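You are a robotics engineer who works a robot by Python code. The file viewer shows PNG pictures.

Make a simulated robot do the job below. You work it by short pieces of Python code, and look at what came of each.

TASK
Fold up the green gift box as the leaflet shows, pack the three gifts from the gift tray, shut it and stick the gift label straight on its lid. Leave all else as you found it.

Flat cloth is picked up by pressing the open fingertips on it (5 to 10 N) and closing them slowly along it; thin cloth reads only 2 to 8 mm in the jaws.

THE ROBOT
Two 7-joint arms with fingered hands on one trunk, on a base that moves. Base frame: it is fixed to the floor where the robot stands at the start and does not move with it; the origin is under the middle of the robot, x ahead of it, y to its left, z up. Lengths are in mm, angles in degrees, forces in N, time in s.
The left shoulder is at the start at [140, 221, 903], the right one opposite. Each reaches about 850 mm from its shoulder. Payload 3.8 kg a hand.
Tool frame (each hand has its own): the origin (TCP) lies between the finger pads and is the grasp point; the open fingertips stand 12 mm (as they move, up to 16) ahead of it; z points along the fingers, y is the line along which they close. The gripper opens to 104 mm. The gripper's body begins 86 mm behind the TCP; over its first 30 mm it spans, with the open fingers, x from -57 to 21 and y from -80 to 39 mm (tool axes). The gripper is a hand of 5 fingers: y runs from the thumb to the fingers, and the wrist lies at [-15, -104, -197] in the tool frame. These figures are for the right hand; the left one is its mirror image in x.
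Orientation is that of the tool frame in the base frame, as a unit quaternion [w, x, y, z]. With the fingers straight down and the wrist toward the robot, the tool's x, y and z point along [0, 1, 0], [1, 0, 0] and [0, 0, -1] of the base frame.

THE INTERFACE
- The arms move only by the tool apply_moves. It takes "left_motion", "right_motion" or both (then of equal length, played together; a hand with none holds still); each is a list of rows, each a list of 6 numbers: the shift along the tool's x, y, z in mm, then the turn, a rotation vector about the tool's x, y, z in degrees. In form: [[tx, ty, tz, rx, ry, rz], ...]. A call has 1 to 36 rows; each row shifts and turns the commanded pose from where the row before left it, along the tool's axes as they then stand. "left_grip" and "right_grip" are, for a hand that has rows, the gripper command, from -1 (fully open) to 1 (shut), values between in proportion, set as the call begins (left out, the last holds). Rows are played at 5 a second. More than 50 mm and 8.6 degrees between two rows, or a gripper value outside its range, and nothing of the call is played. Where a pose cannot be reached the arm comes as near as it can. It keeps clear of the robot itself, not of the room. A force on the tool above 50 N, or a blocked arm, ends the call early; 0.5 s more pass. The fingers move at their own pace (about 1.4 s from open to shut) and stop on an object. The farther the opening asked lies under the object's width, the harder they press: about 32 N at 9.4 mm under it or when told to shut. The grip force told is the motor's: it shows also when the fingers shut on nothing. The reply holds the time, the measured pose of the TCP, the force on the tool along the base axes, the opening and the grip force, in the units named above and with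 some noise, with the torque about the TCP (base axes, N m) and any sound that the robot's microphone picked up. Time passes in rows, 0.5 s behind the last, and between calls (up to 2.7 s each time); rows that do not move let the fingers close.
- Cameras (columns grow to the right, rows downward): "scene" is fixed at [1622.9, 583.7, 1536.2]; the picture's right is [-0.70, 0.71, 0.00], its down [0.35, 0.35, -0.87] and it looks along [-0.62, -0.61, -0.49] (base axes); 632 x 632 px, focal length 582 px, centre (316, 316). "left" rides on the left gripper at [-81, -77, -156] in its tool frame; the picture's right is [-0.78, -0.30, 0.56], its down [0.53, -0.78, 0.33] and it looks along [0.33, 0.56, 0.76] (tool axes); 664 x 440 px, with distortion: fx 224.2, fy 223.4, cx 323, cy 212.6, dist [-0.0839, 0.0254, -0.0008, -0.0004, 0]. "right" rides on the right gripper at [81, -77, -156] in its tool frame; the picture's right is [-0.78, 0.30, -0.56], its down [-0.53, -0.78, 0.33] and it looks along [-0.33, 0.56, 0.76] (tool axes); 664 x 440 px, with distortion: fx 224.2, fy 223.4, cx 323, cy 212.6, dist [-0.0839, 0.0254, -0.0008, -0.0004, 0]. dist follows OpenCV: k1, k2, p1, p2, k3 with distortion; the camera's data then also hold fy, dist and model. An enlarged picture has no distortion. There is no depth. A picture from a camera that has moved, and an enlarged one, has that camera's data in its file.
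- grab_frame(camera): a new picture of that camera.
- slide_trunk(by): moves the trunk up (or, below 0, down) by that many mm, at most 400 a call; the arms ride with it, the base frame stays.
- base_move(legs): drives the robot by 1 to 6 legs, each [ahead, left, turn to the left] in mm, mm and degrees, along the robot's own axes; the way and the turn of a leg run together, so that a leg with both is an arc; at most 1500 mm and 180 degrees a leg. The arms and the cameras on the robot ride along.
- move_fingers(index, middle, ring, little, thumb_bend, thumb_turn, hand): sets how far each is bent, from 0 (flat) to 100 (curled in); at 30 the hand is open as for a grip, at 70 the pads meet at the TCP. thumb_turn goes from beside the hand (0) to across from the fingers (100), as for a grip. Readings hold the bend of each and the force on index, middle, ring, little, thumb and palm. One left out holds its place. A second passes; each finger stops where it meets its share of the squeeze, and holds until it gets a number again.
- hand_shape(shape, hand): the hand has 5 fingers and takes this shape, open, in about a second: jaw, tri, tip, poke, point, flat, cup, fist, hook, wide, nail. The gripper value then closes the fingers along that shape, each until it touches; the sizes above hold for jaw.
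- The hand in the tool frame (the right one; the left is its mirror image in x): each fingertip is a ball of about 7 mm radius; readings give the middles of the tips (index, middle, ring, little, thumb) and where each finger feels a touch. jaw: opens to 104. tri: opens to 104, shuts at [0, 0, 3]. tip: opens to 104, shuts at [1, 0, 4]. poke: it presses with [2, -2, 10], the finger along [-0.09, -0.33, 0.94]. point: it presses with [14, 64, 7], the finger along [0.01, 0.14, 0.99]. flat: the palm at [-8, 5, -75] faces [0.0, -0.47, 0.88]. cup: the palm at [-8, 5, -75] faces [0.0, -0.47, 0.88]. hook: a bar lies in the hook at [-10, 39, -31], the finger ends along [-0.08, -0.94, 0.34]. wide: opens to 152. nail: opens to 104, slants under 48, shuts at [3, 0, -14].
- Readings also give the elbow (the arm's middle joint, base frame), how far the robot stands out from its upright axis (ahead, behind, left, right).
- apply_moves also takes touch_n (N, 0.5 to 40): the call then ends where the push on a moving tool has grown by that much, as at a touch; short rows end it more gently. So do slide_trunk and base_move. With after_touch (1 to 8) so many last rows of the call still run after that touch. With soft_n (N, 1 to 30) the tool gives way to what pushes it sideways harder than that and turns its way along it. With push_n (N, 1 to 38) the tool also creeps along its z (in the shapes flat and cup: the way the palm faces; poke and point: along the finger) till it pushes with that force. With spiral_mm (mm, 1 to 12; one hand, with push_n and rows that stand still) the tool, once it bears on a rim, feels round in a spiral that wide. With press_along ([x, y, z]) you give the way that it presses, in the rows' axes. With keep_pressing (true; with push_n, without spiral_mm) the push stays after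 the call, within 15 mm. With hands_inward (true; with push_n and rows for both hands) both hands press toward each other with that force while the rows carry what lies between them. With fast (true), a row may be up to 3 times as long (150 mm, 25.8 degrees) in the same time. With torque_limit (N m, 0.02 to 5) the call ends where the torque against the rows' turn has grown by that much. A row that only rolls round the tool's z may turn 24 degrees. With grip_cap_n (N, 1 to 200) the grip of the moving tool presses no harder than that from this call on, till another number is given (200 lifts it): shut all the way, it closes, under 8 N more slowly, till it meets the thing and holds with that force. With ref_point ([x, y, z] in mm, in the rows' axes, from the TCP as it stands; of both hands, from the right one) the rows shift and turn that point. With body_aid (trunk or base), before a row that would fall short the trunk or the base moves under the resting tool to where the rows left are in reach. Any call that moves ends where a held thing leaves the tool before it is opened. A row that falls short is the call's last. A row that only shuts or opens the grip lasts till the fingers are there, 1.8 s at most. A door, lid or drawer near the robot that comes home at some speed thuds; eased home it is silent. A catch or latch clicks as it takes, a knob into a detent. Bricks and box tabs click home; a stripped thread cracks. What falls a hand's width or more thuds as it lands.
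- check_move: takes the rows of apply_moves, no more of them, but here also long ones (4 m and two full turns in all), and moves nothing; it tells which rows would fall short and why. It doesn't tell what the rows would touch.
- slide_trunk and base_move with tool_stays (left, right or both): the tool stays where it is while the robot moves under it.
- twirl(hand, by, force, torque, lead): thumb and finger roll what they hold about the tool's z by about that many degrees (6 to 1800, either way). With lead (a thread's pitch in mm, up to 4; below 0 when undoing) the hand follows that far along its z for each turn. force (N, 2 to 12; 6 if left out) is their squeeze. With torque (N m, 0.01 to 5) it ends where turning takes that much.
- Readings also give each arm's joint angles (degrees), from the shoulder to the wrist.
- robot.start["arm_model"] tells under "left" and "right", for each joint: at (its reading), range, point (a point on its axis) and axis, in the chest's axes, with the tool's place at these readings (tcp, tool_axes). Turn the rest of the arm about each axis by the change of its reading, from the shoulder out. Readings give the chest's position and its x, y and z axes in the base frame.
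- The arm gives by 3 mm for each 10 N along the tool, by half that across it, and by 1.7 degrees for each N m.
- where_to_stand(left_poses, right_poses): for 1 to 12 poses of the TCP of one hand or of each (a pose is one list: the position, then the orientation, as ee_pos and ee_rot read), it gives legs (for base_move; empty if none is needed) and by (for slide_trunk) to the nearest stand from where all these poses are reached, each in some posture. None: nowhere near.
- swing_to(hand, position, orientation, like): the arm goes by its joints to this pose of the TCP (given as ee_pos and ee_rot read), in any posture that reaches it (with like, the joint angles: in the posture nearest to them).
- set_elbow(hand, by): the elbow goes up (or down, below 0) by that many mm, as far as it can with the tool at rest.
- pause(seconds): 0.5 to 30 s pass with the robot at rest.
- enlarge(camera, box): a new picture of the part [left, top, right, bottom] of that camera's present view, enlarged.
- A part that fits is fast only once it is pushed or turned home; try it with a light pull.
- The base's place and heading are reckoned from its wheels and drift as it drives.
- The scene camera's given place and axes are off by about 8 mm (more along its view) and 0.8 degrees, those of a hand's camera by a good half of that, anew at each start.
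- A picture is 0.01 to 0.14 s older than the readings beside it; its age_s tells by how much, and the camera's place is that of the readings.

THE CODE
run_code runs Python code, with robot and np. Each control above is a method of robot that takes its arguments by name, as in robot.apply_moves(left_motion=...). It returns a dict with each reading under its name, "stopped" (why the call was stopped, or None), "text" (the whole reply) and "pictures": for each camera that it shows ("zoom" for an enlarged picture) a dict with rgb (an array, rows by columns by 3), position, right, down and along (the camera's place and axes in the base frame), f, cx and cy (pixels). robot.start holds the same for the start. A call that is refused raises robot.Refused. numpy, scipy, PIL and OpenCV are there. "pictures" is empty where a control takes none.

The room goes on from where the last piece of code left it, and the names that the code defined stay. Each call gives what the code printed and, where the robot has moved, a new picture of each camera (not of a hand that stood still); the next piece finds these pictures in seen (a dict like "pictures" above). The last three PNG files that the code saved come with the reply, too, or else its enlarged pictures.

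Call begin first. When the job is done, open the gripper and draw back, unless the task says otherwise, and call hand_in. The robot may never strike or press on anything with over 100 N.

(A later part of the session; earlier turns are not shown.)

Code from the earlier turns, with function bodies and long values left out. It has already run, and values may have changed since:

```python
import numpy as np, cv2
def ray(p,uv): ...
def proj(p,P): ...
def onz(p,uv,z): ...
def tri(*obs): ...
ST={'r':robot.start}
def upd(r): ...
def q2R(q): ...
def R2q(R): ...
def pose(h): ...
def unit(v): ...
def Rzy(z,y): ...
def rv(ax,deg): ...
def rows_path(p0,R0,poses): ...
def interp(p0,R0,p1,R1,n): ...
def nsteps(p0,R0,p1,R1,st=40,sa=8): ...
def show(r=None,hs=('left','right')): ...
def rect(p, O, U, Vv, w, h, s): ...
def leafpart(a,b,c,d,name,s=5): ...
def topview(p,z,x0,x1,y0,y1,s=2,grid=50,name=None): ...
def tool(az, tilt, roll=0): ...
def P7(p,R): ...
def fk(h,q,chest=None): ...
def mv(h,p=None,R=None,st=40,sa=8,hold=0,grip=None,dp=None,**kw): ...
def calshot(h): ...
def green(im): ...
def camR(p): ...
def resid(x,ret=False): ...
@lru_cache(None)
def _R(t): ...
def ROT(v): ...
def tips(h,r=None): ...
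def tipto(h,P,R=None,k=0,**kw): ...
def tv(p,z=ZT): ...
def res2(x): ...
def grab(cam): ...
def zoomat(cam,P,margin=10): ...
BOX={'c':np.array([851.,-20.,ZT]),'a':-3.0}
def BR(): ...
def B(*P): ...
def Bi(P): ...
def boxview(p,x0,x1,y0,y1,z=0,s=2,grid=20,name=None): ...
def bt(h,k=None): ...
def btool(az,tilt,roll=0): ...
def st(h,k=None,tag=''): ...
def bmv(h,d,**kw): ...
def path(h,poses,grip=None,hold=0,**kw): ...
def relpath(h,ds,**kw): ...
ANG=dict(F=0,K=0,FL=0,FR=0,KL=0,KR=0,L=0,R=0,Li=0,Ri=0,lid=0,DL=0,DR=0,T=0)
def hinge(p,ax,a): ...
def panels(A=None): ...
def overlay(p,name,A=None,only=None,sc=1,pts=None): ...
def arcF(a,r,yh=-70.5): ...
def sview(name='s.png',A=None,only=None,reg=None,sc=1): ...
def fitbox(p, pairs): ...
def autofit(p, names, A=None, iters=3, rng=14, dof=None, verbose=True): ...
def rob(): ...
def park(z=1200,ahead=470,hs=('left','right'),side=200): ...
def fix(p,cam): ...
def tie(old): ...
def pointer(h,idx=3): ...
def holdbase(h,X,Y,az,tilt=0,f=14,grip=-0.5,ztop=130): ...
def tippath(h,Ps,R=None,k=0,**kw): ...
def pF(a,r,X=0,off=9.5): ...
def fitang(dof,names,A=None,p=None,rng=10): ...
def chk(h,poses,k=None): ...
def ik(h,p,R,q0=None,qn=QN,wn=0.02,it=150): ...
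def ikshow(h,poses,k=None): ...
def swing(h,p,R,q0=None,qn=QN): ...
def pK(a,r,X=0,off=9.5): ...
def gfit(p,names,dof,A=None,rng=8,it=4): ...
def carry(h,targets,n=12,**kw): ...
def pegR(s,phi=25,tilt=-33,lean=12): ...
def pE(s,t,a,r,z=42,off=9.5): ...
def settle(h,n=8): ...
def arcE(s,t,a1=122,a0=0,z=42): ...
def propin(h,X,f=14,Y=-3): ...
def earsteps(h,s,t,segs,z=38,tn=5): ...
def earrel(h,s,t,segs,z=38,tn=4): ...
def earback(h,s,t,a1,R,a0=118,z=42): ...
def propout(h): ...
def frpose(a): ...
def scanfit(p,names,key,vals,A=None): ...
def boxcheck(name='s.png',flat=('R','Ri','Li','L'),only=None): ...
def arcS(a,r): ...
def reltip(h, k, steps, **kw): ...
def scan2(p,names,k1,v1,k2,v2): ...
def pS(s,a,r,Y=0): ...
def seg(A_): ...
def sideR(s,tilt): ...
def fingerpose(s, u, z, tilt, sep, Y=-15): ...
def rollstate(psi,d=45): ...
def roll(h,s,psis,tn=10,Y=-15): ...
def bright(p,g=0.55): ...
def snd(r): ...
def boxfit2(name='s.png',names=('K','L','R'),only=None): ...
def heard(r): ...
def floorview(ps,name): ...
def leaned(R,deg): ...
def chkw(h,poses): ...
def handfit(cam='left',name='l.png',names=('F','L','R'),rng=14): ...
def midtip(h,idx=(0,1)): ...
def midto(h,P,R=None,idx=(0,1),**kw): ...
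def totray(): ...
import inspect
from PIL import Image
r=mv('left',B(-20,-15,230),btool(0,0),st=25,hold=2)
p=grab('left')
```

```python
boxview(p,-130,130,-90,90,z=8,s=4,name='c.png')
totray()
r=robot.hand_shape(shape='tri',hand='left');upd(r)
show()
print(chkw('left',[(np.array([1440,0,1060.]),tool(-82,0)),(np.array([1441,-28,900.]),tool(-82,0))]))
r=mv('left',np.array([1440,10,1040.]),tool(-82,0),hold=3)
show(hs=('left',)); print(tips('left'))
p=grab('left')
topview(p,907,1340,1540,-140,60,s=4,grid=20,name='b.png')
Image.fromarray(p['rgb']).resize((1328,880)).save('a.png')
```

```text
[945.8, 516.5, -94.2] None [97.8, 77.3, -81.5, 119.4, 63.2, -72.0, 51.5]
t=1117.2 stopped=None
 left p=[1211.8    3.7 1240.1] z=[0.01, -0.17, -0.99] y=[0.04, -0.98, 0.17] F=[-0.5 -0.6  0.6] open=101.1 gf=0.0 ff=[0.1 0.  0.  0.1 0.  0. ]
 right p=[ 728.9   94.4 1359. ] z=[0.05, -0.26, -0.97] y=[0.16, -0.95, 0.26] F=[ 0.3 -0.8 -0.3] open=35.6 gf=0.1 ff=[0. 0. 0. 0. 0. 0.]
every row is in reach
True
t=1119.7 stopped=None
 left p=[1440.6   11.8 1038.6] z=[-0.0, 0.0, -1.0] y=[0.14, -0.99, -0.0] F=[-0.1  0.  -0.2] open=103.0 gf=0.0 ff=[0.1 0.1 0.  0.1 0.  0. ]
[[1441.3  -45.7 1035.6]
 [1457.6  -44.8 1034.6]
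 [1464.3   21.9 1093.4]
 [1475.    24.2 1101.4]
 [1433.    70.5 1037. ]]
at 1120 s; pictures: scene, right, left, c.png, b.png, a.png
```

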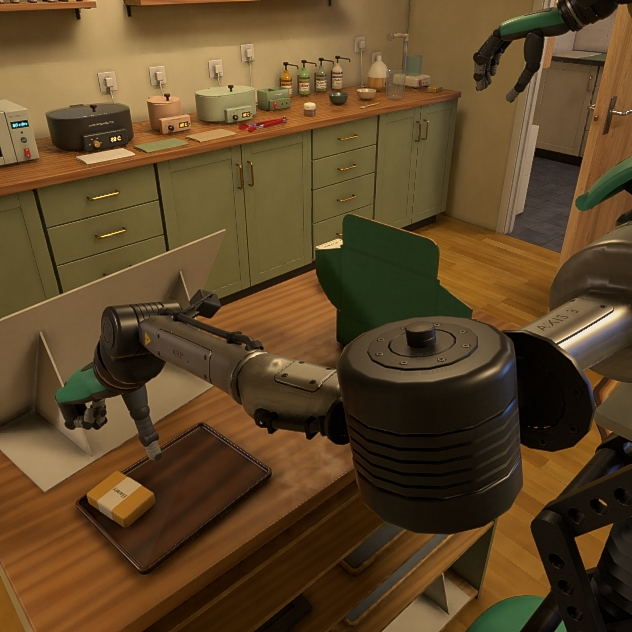

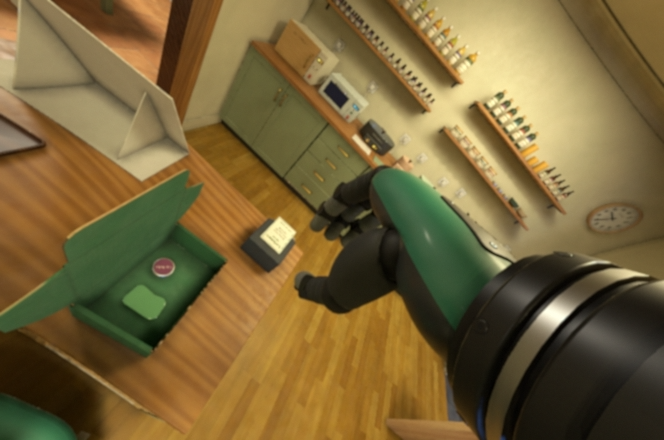

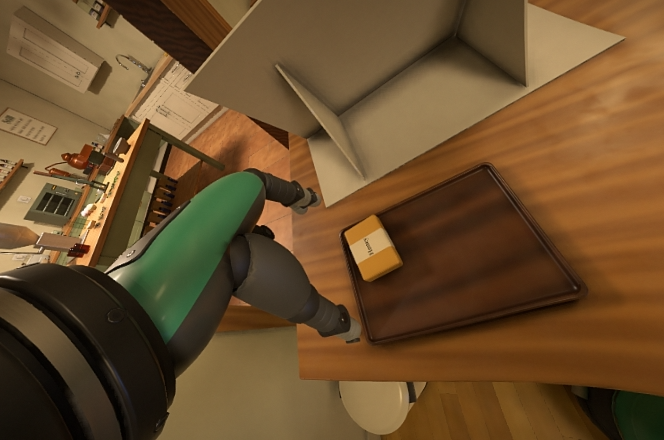

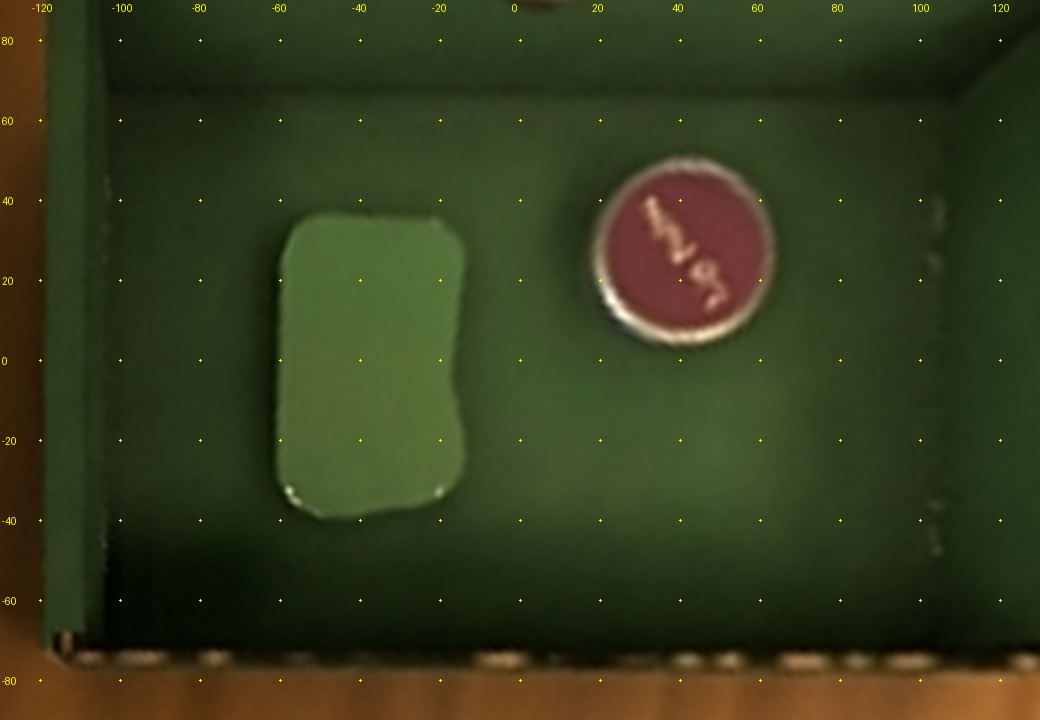

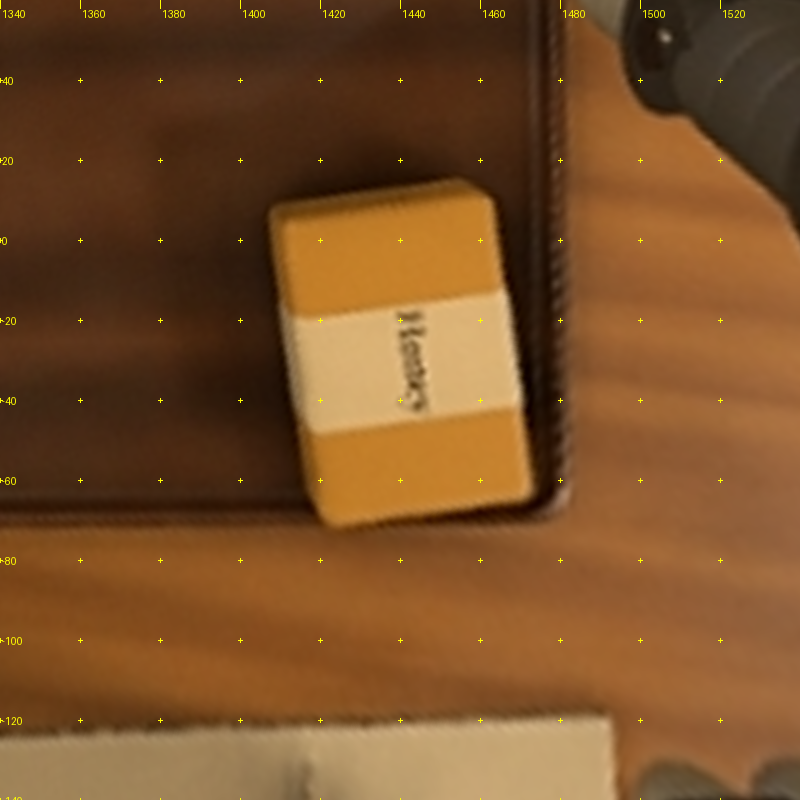

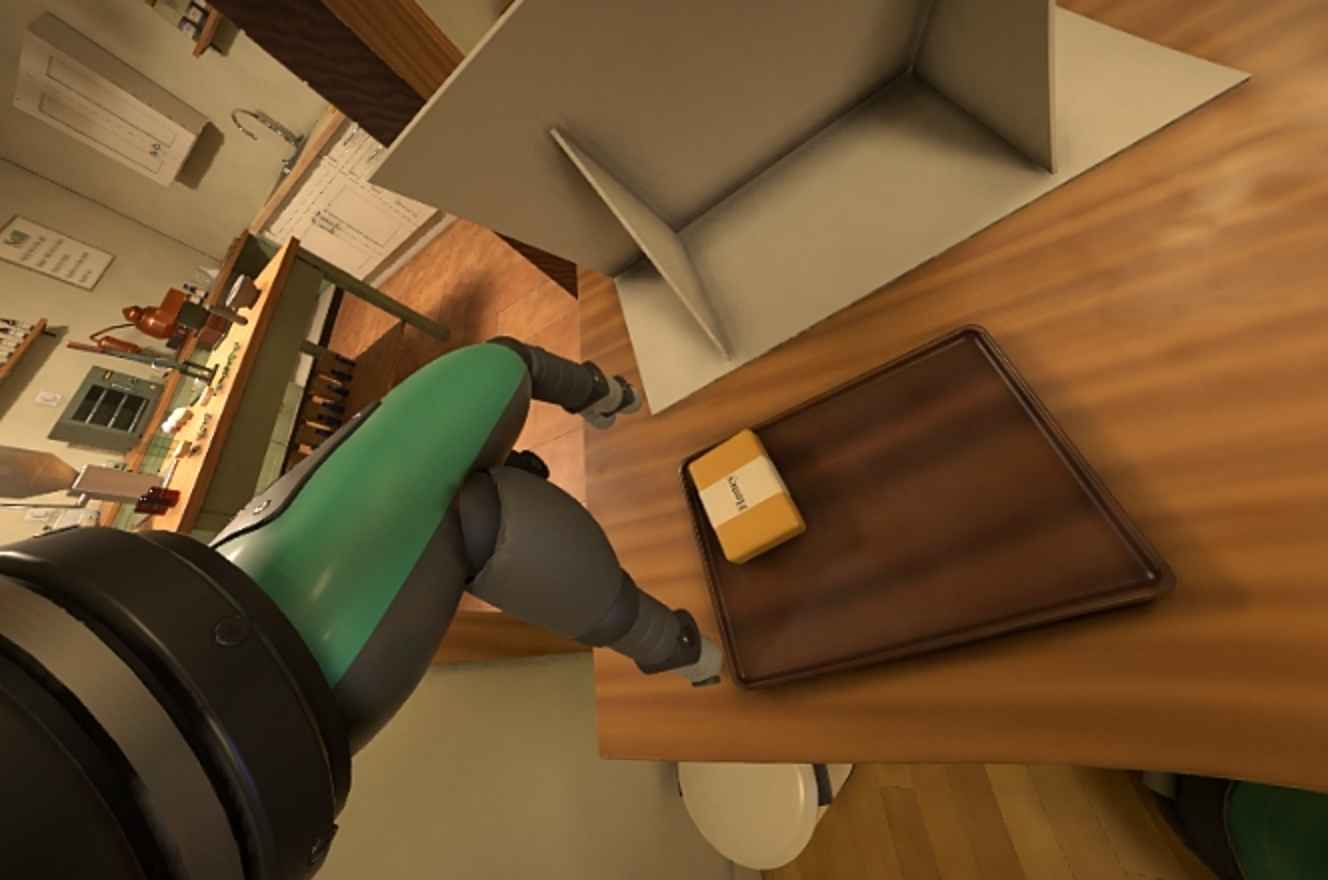

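```python
R=tool(-82,0)
r=mv('left',np.array([1440.5,-29.5,945.]),R,st=20,hold=2)
r=mv('left',np.array([1440.5,-29.5,903.]),R,st=4,touch_n=2.5,hold=1)
show(hs=('left',)); print(tips('left'))
z=zoomat('left',np.array([[1390,-110,880],[1490,50,880],[1390,50,920],[1490,-110,920]]))
Image.fromarray(z['rgb']).save('a.png')
if r['stopped'] is None:
    r=robot.apply_moves(left_motion=[[0,0,0,0,0,0]]*8,left_grip=1,grip_cap_n=10);upd(r)
    show(hs=('left',)); print(tips('left'))
    r=mv('left',dp=np.array([0,0,30.]),st=6,hold=2)
    show(hs=('left',))
    z=zoomat('left',np.array([[1390,-110,910],[1490,50,910],[1390,50,950],[1490,-110,950]]))
    Image.fromarray(z['rgb']).save('b.png')
```

```text
t=1123.9 stopped=None
 left p=[1441.6  -30.2  903.7] z=[0.0, -0.0, -1.0] y=[0.14, -0.99, 0.0] F=[0.2 0.1 0. ] open=103.0 gf=0.2 ff=[0.1 0.  0.  0.  0.  0. ]
[[1442.5  -87.7  900.9]
 [1458.7  -86.8  900. ]
 [1465.   -19.9  958.6]
 [1475.6  -17.5  966.7]
 [1433.9   28.5  901.9]]
t=1126.9 stopped=None
 left p=[1441.4  -30.1  903.6] z=[0.0, -0.0, -1.0] y=[0.14, -0.99, 0.0] F=[-0.1  0.  -0.3] open=80.6 gf=9.8 ff=[0.6 7.2 0.  0.1 8.  0. ]
[[1440.7  -78.5  898.8]
 [1457.5  -74.5  899.4]
 [1465.1  -21.9  968.7]
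 [1477.3  -18.8  973.4]
 [1435.3   13.8  900.3]]
t=1128.4 stopped=None
 left p=[1443.3  -29.4  932.8] z=[0.0, -0.0, -1.0] y=[0.14, -0.99, 0.0] F=[ 0.2 -0.4 -1. ] open=81.1 gf=9.7 ff=[0.5 7.4 0.1 0.1 7.8 0. ]
at 1128 s; pictures: scene, left, a.png, b.png
```

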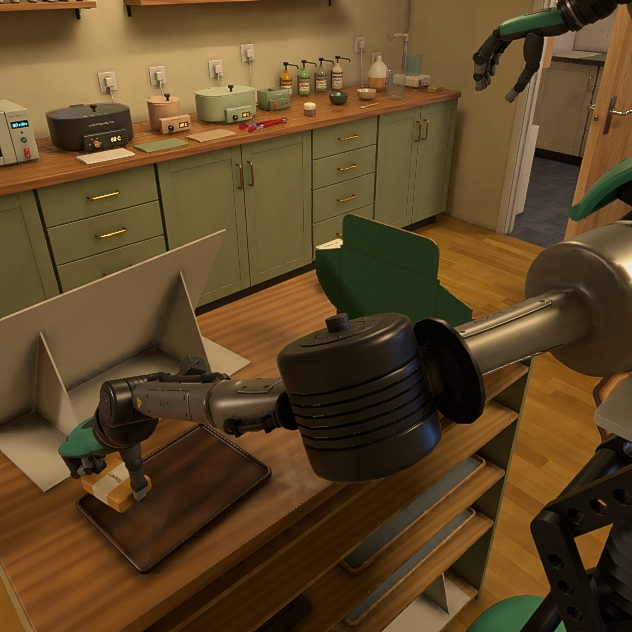

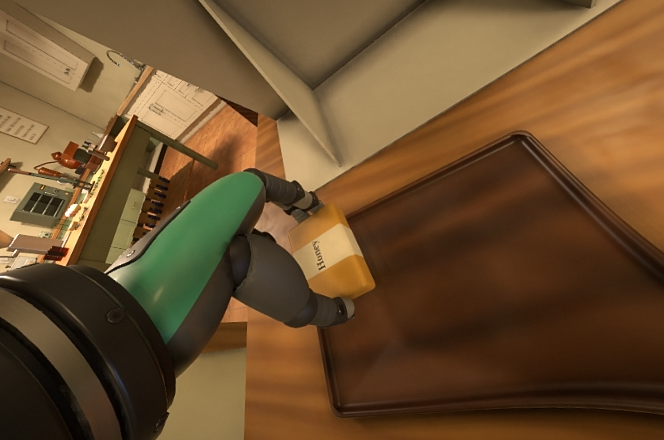

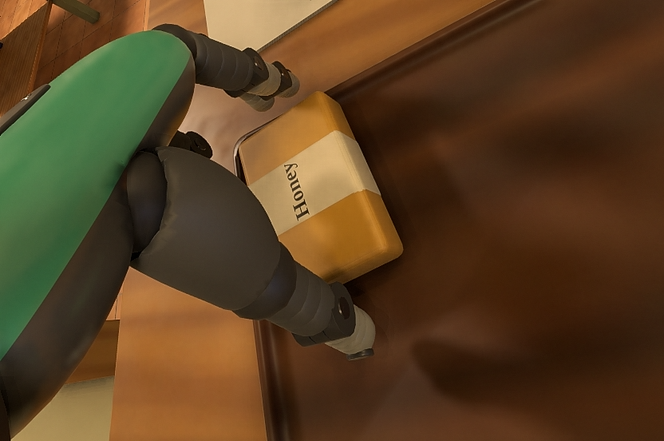

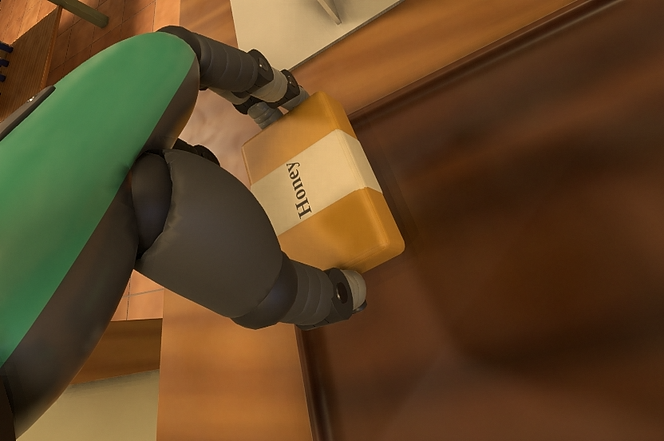

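```python
r=robot.apply_moves(left_motion=[[0,0,0,0,0,0]]*4,left_grip=1,grip_cap_n=14);upd(r)
show(hs=('left',))
r=mv('left',np.array([1380,0,960.]),tool(-86,0),st=12,hold=1)
show(hs=('left',))
p=grab('left'); Image.fromarray(p['rgb']).save('a.png')
if ST['r']['left_opening']>72 and ST['r']['stopped'] is None:
    r=mv('left',np.array([1220,10,1225.]),tool(-88,0),st=18,sa=5,hold=1)
    show(hs=('left',))
    print(ST['r']['left_joint angles'],ST['r']['left_elbow'])
if ST['r']['left_opening']>72 and ST['r']['stopped'] is None:
    r=robot.base_move(legs=[[-10,-410,0]]);upd(r)
    r=mv('left',B(-20,-15,240),btool(0,0),st=14,hold=1)
    show(hs=('left',))
    handfit()
```

```text
t=1129.3 stopped=None
 left p=[1443.3  -29.5  932.5] z=[0.0, -0.0, -1.0] y=[0.14, -0.99, 0.0] F=[-0.4 -0.5 -0.5] open=81.6 gf=13.6 ff=[ 2.3  9.   0.   0.  11.2  0. ]
t=1131.4 stopped=None
 left p=[1379.1   -0.9  960.7] z=[-0.01, -0.0, -1.0] y=[0.07, -1.0, -0.0] F=[-0.3  0.3 -0.3] open=81.0 gf=13.9 ff=[ 2.5  8.9  0.1  0.1 11.5  0. ]
t=1135.8 stopped=None
 left p=[1217.6   10.9 1224.3] z=[0.01, 0.0, -1.0] y=[0.04, -1.0, -0.0] F=[-0.6 -0.3 -0.7] open=80.1 gf=13.9 ff=[ 2.5  9.2  0.   0.  11.7  0. ]
[97.6, 73.9, -81.6, 113.1, 71.5, -77.6, 46.1] [1426.6, 364.2, 1343.4]
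t=1141.5 stopped=None
 left p=[ 833.1   60.8 1122.5] z=[0.0, -0.0, -1.0] y=[-0.0, -1.0, 0.0] F=[-0.1 -0.5 -1.3] open=82.5 gf=14.2 ff=[ 2.   9.7  0.   0.  11.7  0. ]
fit [845.5  38.4 -90.5] n 119 med 0.99
at 1142 s; pictures: scene, right, left, a.png, l.png
```

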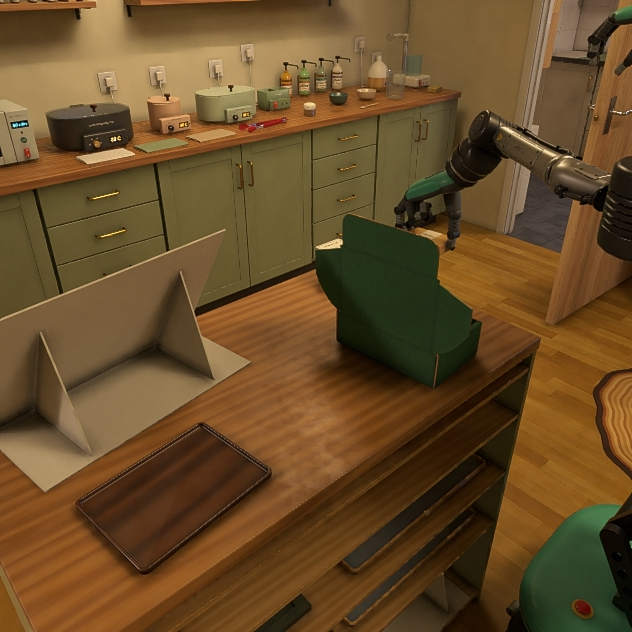

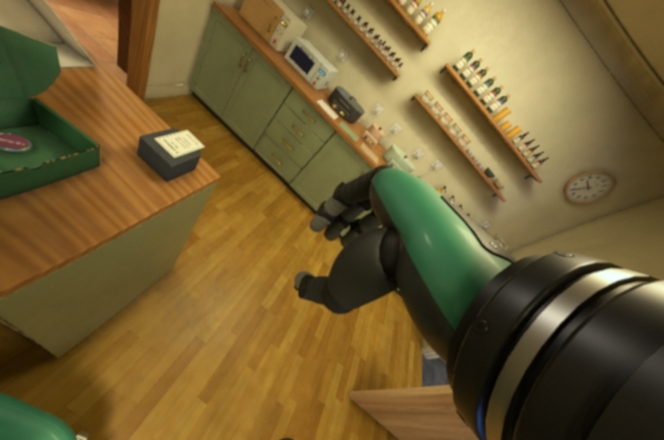

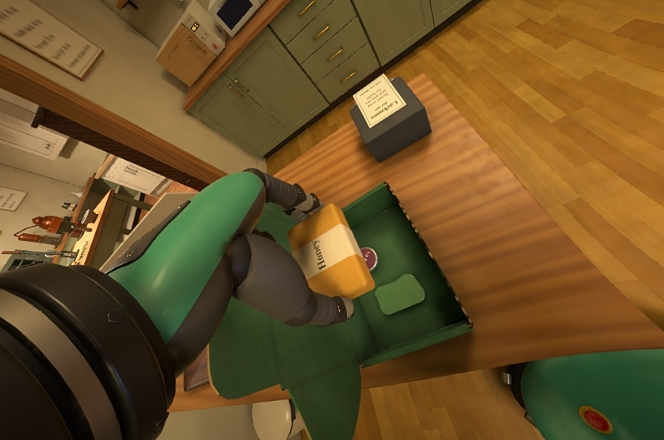

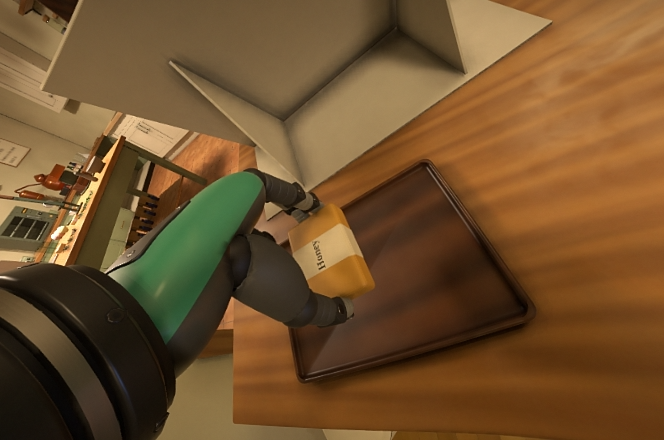

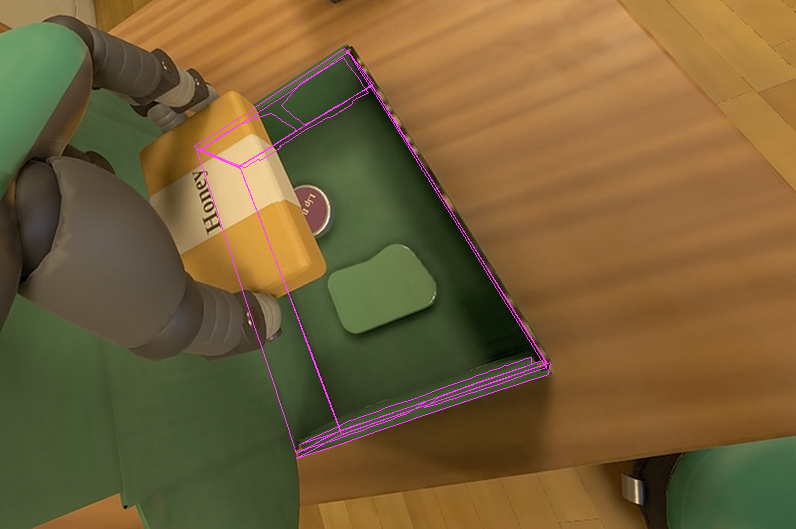

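```python
r=mv('left',B(31,-25,125),btool(0,0),st=14,hold=1)
r=mv('left',B(31,-25,40),btool(0,0),st=5,touch_n=2.5,hold=1)
show(hs=('left',)); print(Bi(pose('left')[0]))
p=grab('left'); Image.fromarray(p['rgb']).resize((1328,880)).save('a.png')
if r['stopped'] is None:
    r=mv('left',B(31,-25,17),btool(0,0),st=2.5,touch_n=2)
    show(hs=('left',)); print(Bi(pose('left')[0]))
p=grab('left'); Image.fromarray(p['rgb']).resize((1328,880)).save('b.png')
```

```text
t=1147.8 stopped=None
 left p=[819.8   4.6 924.3] z=[0.0, 0.0, -1.0] y=[-0.01, -1.0, -0.0] F=[ 0.6 -0.1 -0.8] open=80.2 gf=14.0 ff=[ 1.5 10.2  0.   0.  11.8  0.1]
[ 34.  -25.4  41.9]
t=1149.7 stopped=stopped in row 7 (left hand): the force on the tool changed by as much as was asked; the commanded pose now lies on the row's line, as far along as the tool got
 left p=[820.7   7.9 912.3] z=[-0.0, -0.0, -1.0] y=[-0.01, -1.0, 0.0] F=[-0.1  0.3  0.4] open=84.0 gf=14.1 ff=[ 1.8  9.6  0.1  0.  11.4  0. ]
[ 30.7 -24.6  29.9]
at 1150 s; pictures: scene, left, a.png, b.png
```

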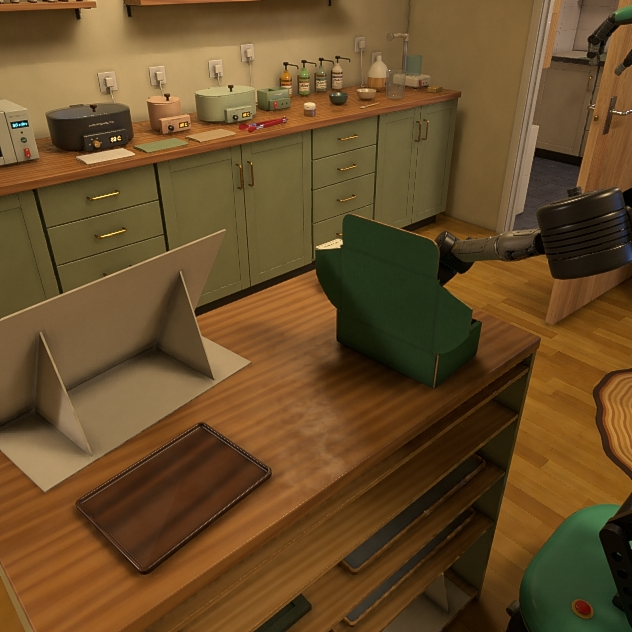

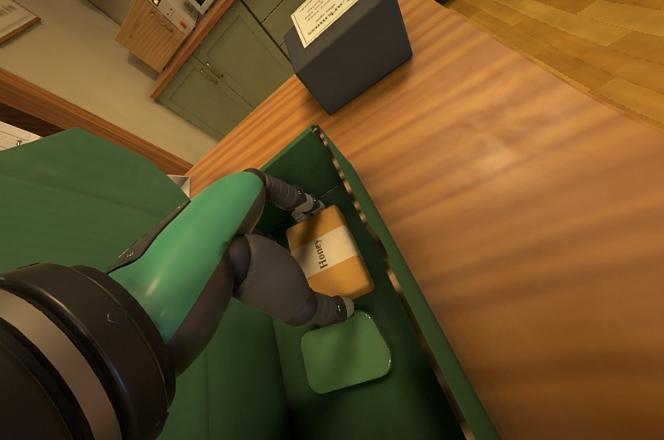

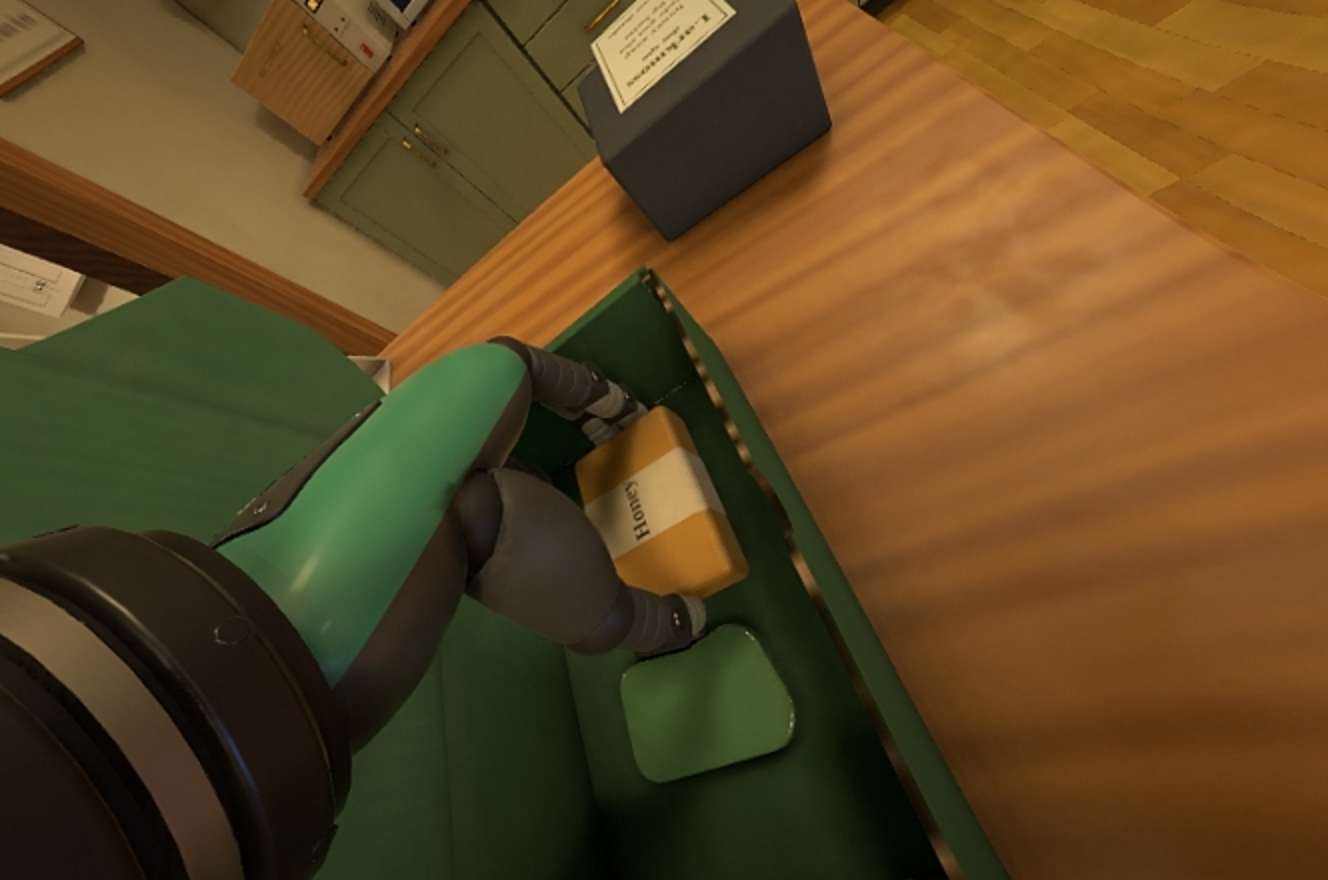

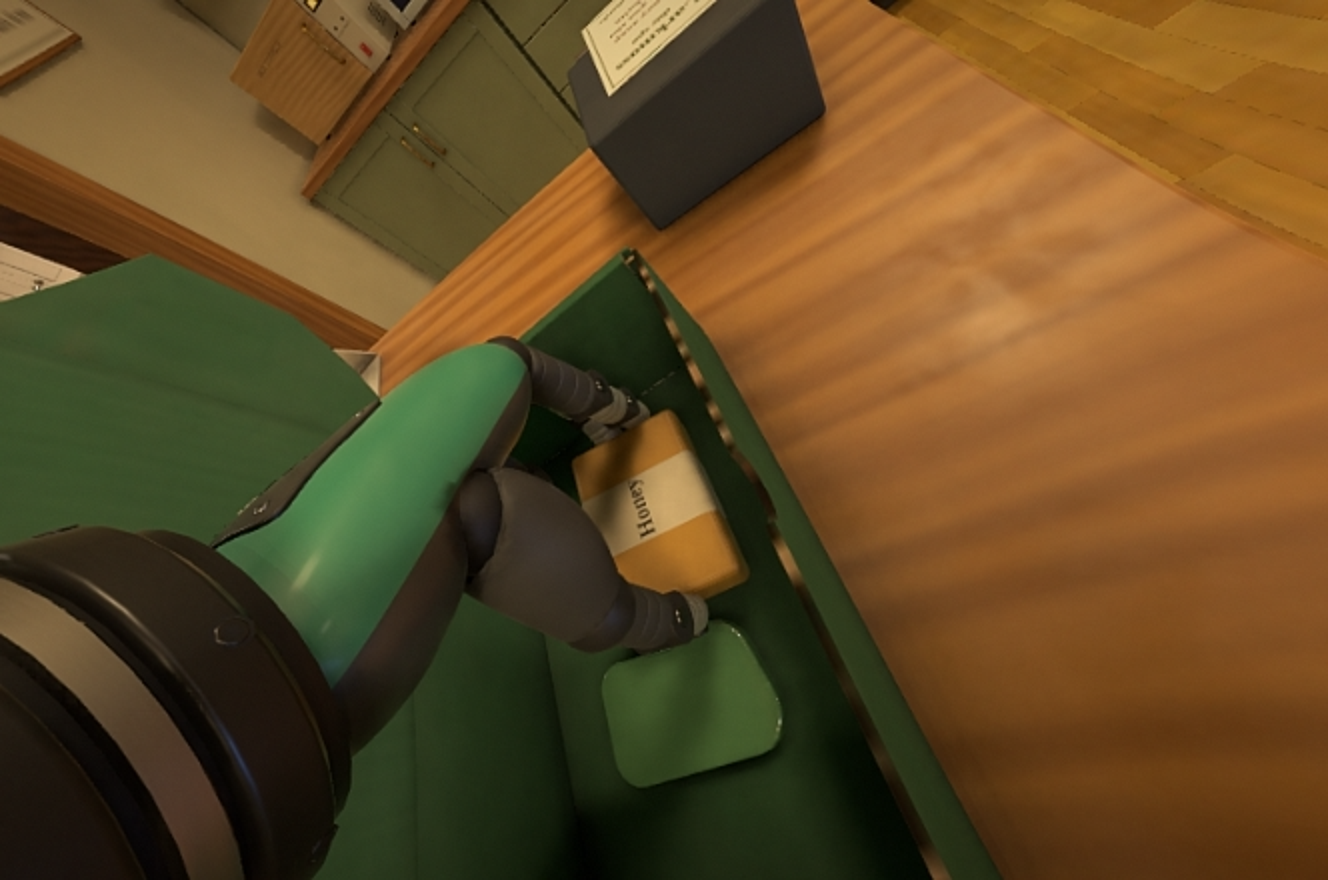

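```python
r=mv('left',B(31,-25,36),btool(0,0),st=3)
r=mv('left',B(31,-30,36),btool(0,0),st=3,hold=1)
r=mv('left',B(31,-30,17),btool(0,0),st=2,touch_n=2.5)
show(hs=('left',)); print(Bi(pose('left')[0]))
p=grab('left'); Image.fromarray(p['rgb']).resize((1328,880)).save('b.png')
```

```text
t=1154.1 stopped=stopped in row 10 (left hand): the force on the tool changed by as much as was asked; the commanded pose now lies on the row's line, as far along as the tool got
 left p=[813.3   7.9 902.8] z=[0.01, -0.0, -1.0] y=[-0.01, -1.0, 0.0] F=[0.1 0.5 0.1] open=80.0 gf=14.0 ff=[ 1.6  9.9  0.   0.  11.7  0. ]
[ 30.7 -32.   20.4]
at 1154 s; pictures: scene, left, b.png
```

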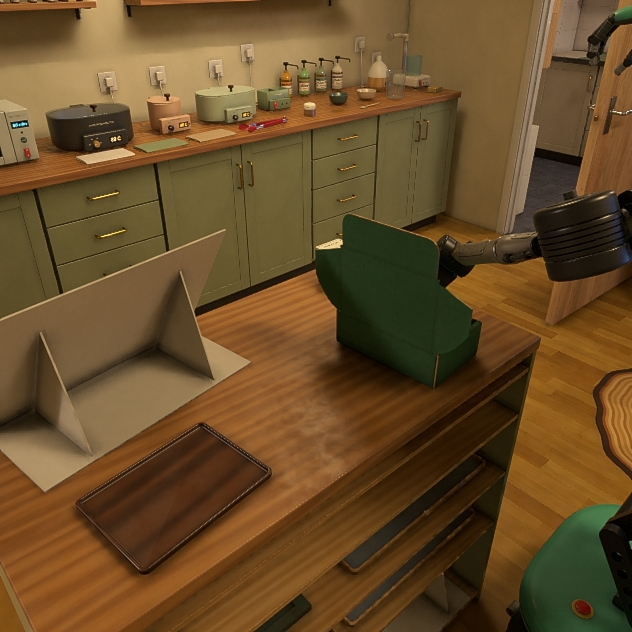

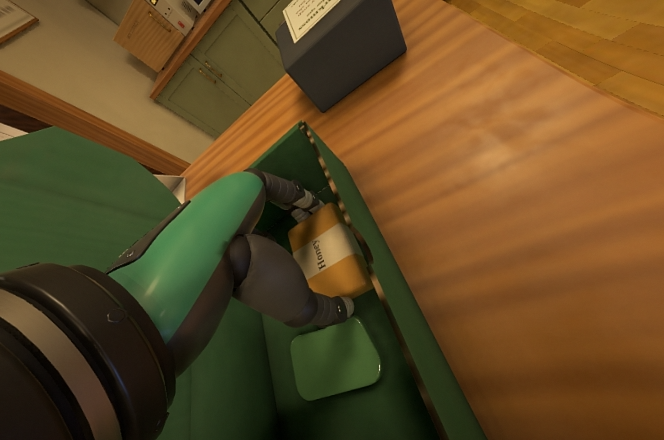

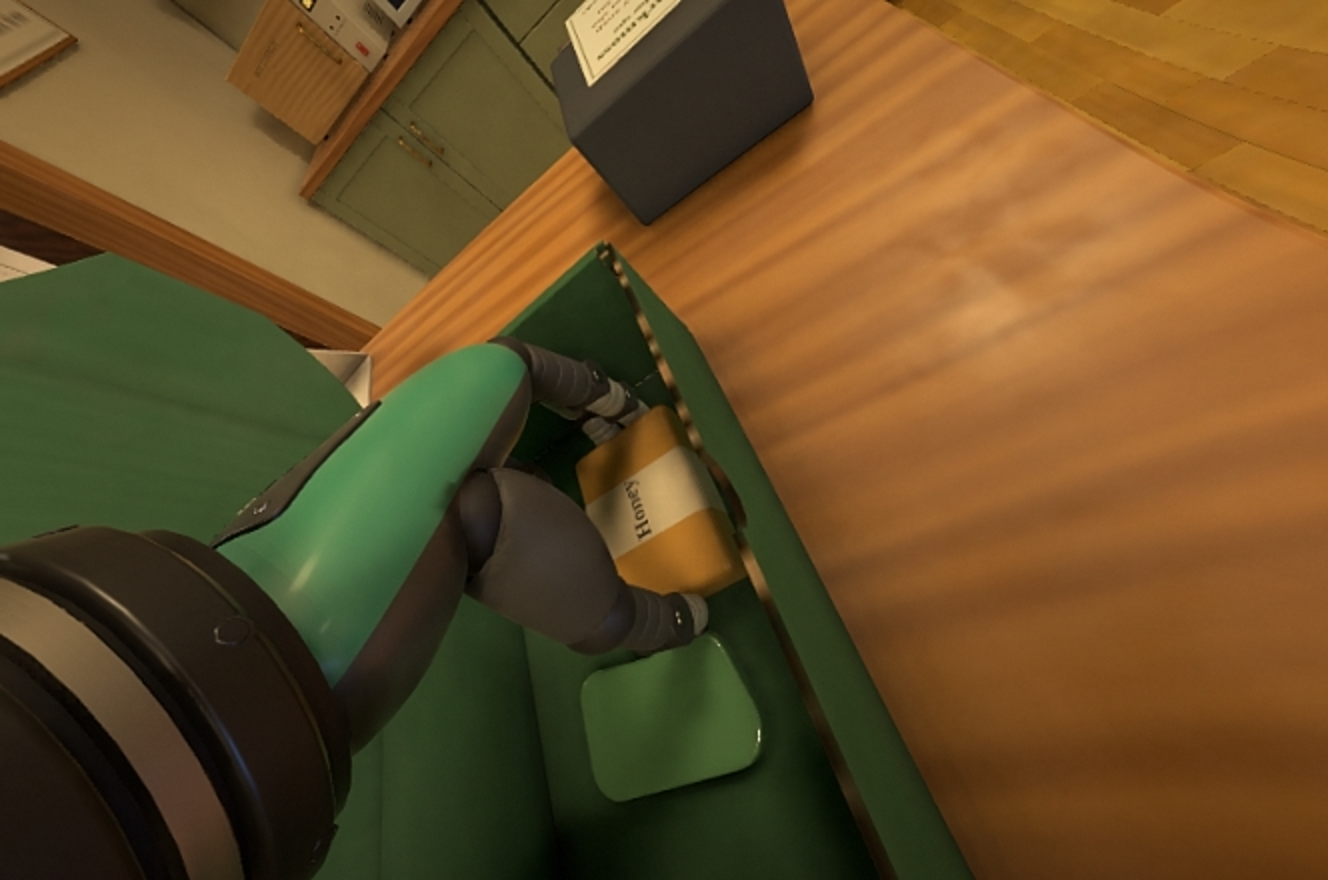

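```python
r=mv('left',B(31,-31,22.5),btool(0,0),st=3)
r=mv('left',B(31,-17,22.5),btool(0,0),st=2.5,touch_n=3,hold=1)
show(hs=('left',)); print(Bi(pose('left')[0]))
r=mv('left',B(31,-17,20.5),btool(0,0),st=2,touch_n=2)
r=robot.apply_moves(left_motion=[[0,0,0,0,0,0]]*5,left_grip=-0.75,grip_cap_n=200);upd(r)
show(hs=('left',))
r=mv('left',B(31,-17,100),btool(0,0),st=6,touch_n=3)
show(hs=('left',))
r=mv('left',B(-20,-15,230),btool(0,0),st=25,hold=2)
handfit()
p=grab('left')
boxview(p,-130,130,-90,90,z=20,s=4,name='c.png')
```

```text
t=1156.1 stopped=None
 left p=[827.7   5.9 905.1] z=[-0.0, 0.0, -1.0] y=[-0.01, -1.0, -0.0] F=[-0.2  0.6 -1.1] open=80.0 gf=13.9 ff=[ 1.7 10.   0.   0.  11.6  0. ]
[ 32.6 -17.5  22.7]
t=1159.4 stopped=None
 left p=[828.7   8.  903.1] z=[0.0, -0.0, -1.0] y=[-0.01, -1.0, 0.0] F=[-0.6  0.4 -0.7] open=91.7 gf=0.1 ff=[0.1 0.  0.  0.  0.  0. ]
t=1163.1 stopped=None
 left p=[827.2   8.4 983.6] z=[0.0, 0.0, -1.0] y=[-0.01, -1.0, -0.0] F=[-0.5  0.   0.4] open=91.7 gf=0.1 ff=[0.1 0.  0.  0.1 0.  0. ]
fit [845.9  39.  -90.4] n 129 med 1.01
at 1165 s; pictures: scene, left, l.png, c.png
```

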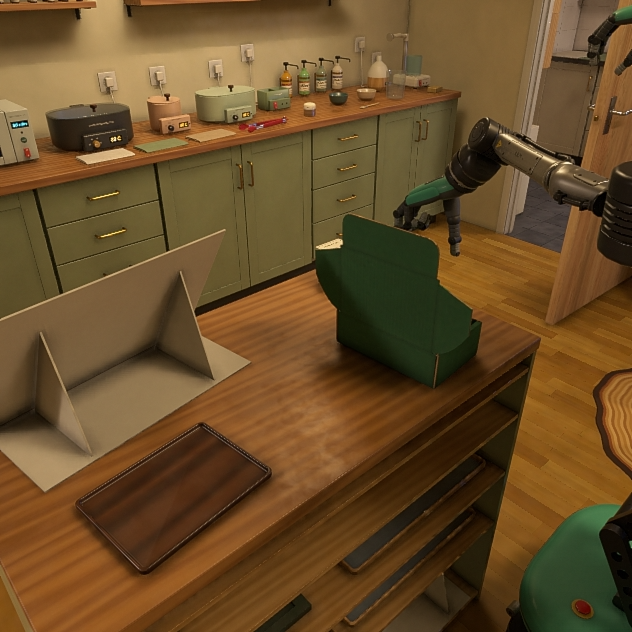

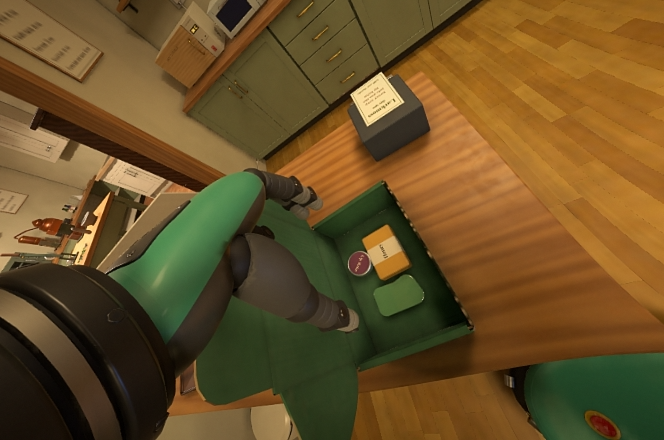

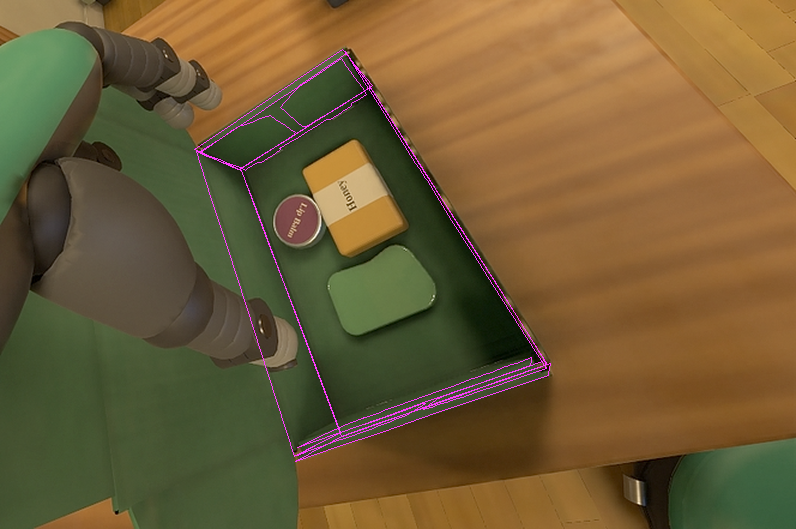

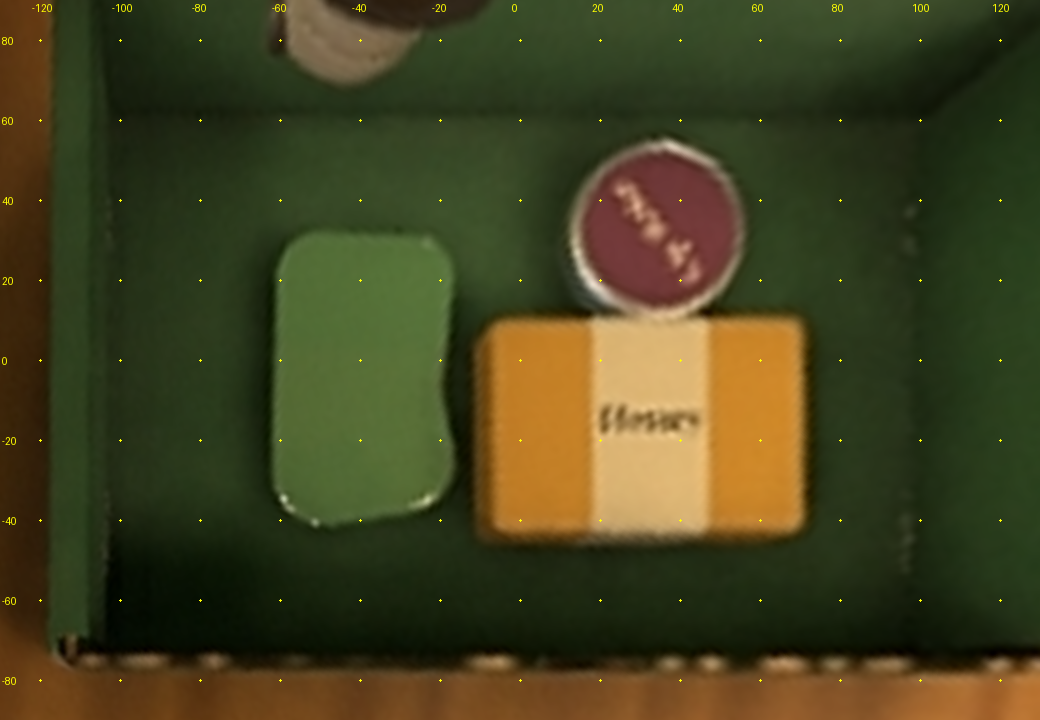

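```python
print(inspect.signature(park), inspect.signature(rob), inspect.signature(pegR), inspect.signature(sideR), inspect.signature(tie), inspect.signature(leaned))
print(rob())
r=mv('left',B(-60,-20,400),btool(0,15),st=30,hold=1)
r=robot.hand_shape(shape='jaw',hand='left');upd(r)
show()
for k in ['left_joint angles','right_joint angles','left_elbow','right_elbow','stands out','robot x, y, heading','trunk travel left (down, up)']:
    print(k,ST['r'][k])
print(ANG)
import dis
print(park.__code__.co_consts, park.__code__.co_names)
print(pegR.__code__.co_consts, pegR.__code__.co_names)
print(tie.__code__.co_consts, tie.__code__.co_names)
```

```text
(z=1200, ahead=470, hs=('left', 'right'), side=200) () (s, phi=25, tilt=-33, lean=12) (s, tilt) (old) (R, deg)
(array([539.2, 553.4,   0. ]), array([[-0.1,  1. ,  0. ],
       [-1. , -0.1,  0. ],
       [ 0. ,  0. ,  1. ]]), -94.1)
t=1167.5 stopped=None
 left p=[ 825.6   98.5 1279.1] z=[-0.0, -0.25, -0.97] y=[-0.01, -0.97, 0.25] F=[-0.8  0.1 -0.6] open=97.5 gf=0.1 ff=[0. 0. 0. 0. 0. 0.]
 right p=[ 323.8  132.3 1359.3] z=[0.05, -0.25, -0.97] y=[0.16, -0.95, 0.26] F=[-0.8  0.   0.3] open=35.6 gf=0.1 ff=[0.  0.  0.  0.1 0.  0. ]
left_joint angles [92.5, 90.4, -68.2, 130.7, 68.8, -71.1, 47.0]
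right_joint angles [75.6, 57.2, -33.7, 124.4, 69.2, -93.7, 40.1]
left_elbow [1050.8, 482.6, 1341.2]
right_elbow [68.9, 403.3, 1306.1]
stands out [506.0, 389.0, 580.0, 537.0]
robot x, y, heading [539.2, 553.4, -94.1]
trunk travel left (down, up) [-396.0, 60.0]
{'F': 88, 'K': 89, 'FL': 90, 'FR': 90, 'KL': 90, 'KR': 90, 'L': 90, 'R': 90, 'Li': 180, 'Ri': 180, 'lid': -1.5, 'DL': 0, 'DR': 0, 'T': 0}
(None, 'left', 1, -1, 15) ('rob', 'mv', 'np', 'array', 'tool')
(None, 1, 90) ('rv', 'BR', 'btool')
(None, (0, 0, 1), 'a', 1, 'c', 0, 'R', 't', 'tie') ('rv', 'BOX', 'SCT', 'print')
at 1168 s; pictures: scene, left
```

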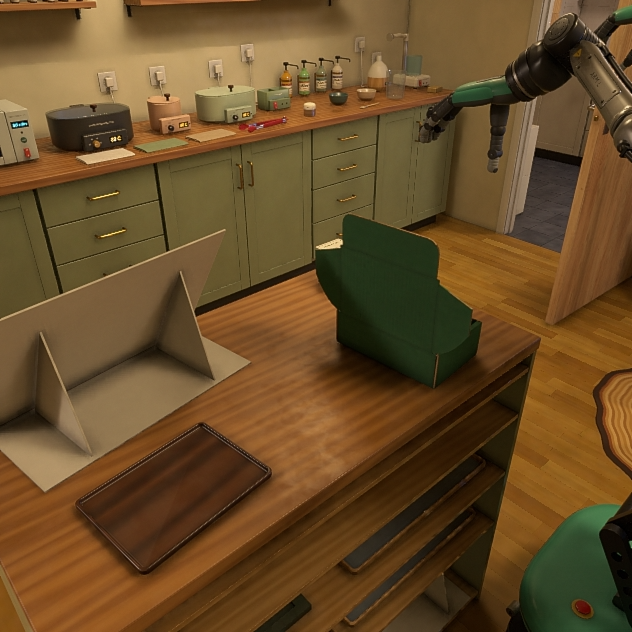

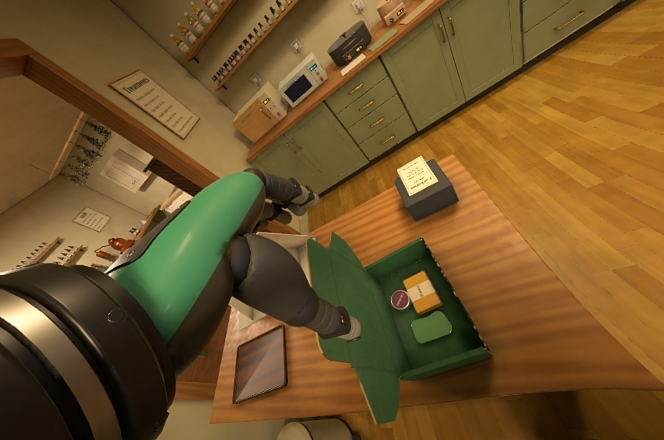

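```python
r=robot.set_elbow(hand='left',by=-90);upd(r)
print(r['left_joint angles'],r['left_elbow'])
r=robot.base_move(legs=[[-50,-240,0]]);upd(r);print(r['robot x, y, heading'],r['stopped'])
if r['stopped'] is None:
    r=robot.base_move(legs=[[0,0,90.5]]);upd(r);print(r['robot x, y, heading'],r['stopped'])
show()
```

```text
[92.8, 90.2, -67.8, 130.5, 69.4, -71.6, 46.7] [1050.0, 479.2, 1334.2]
[301.9, 623.0, -94.2] None
[304.9, 625.1, -3.6] None
t=1179.5 stopped=None
 left p=[ 762.  912. 1280.] z=[0.25, 0.0, -0.97] y=[0.97, -0.0, 0.25] F=[-0.3  0.5  0.2] open=95.9 gf=0.1 ff=[0.  0.  0.1 0.1 0.  0. ]
 right p=[ 728.7  408.3 1360.3] z=[0.26, 0.04, -0.97] y=[0.95, 0.16, 0.26] F=[-0.1  0.4  0.7] open=35.6 gf=0.0 ff=[0.  0.  0.1 0.1 0.  0. ]
at 1180 s; pictures: scene, right, left
```

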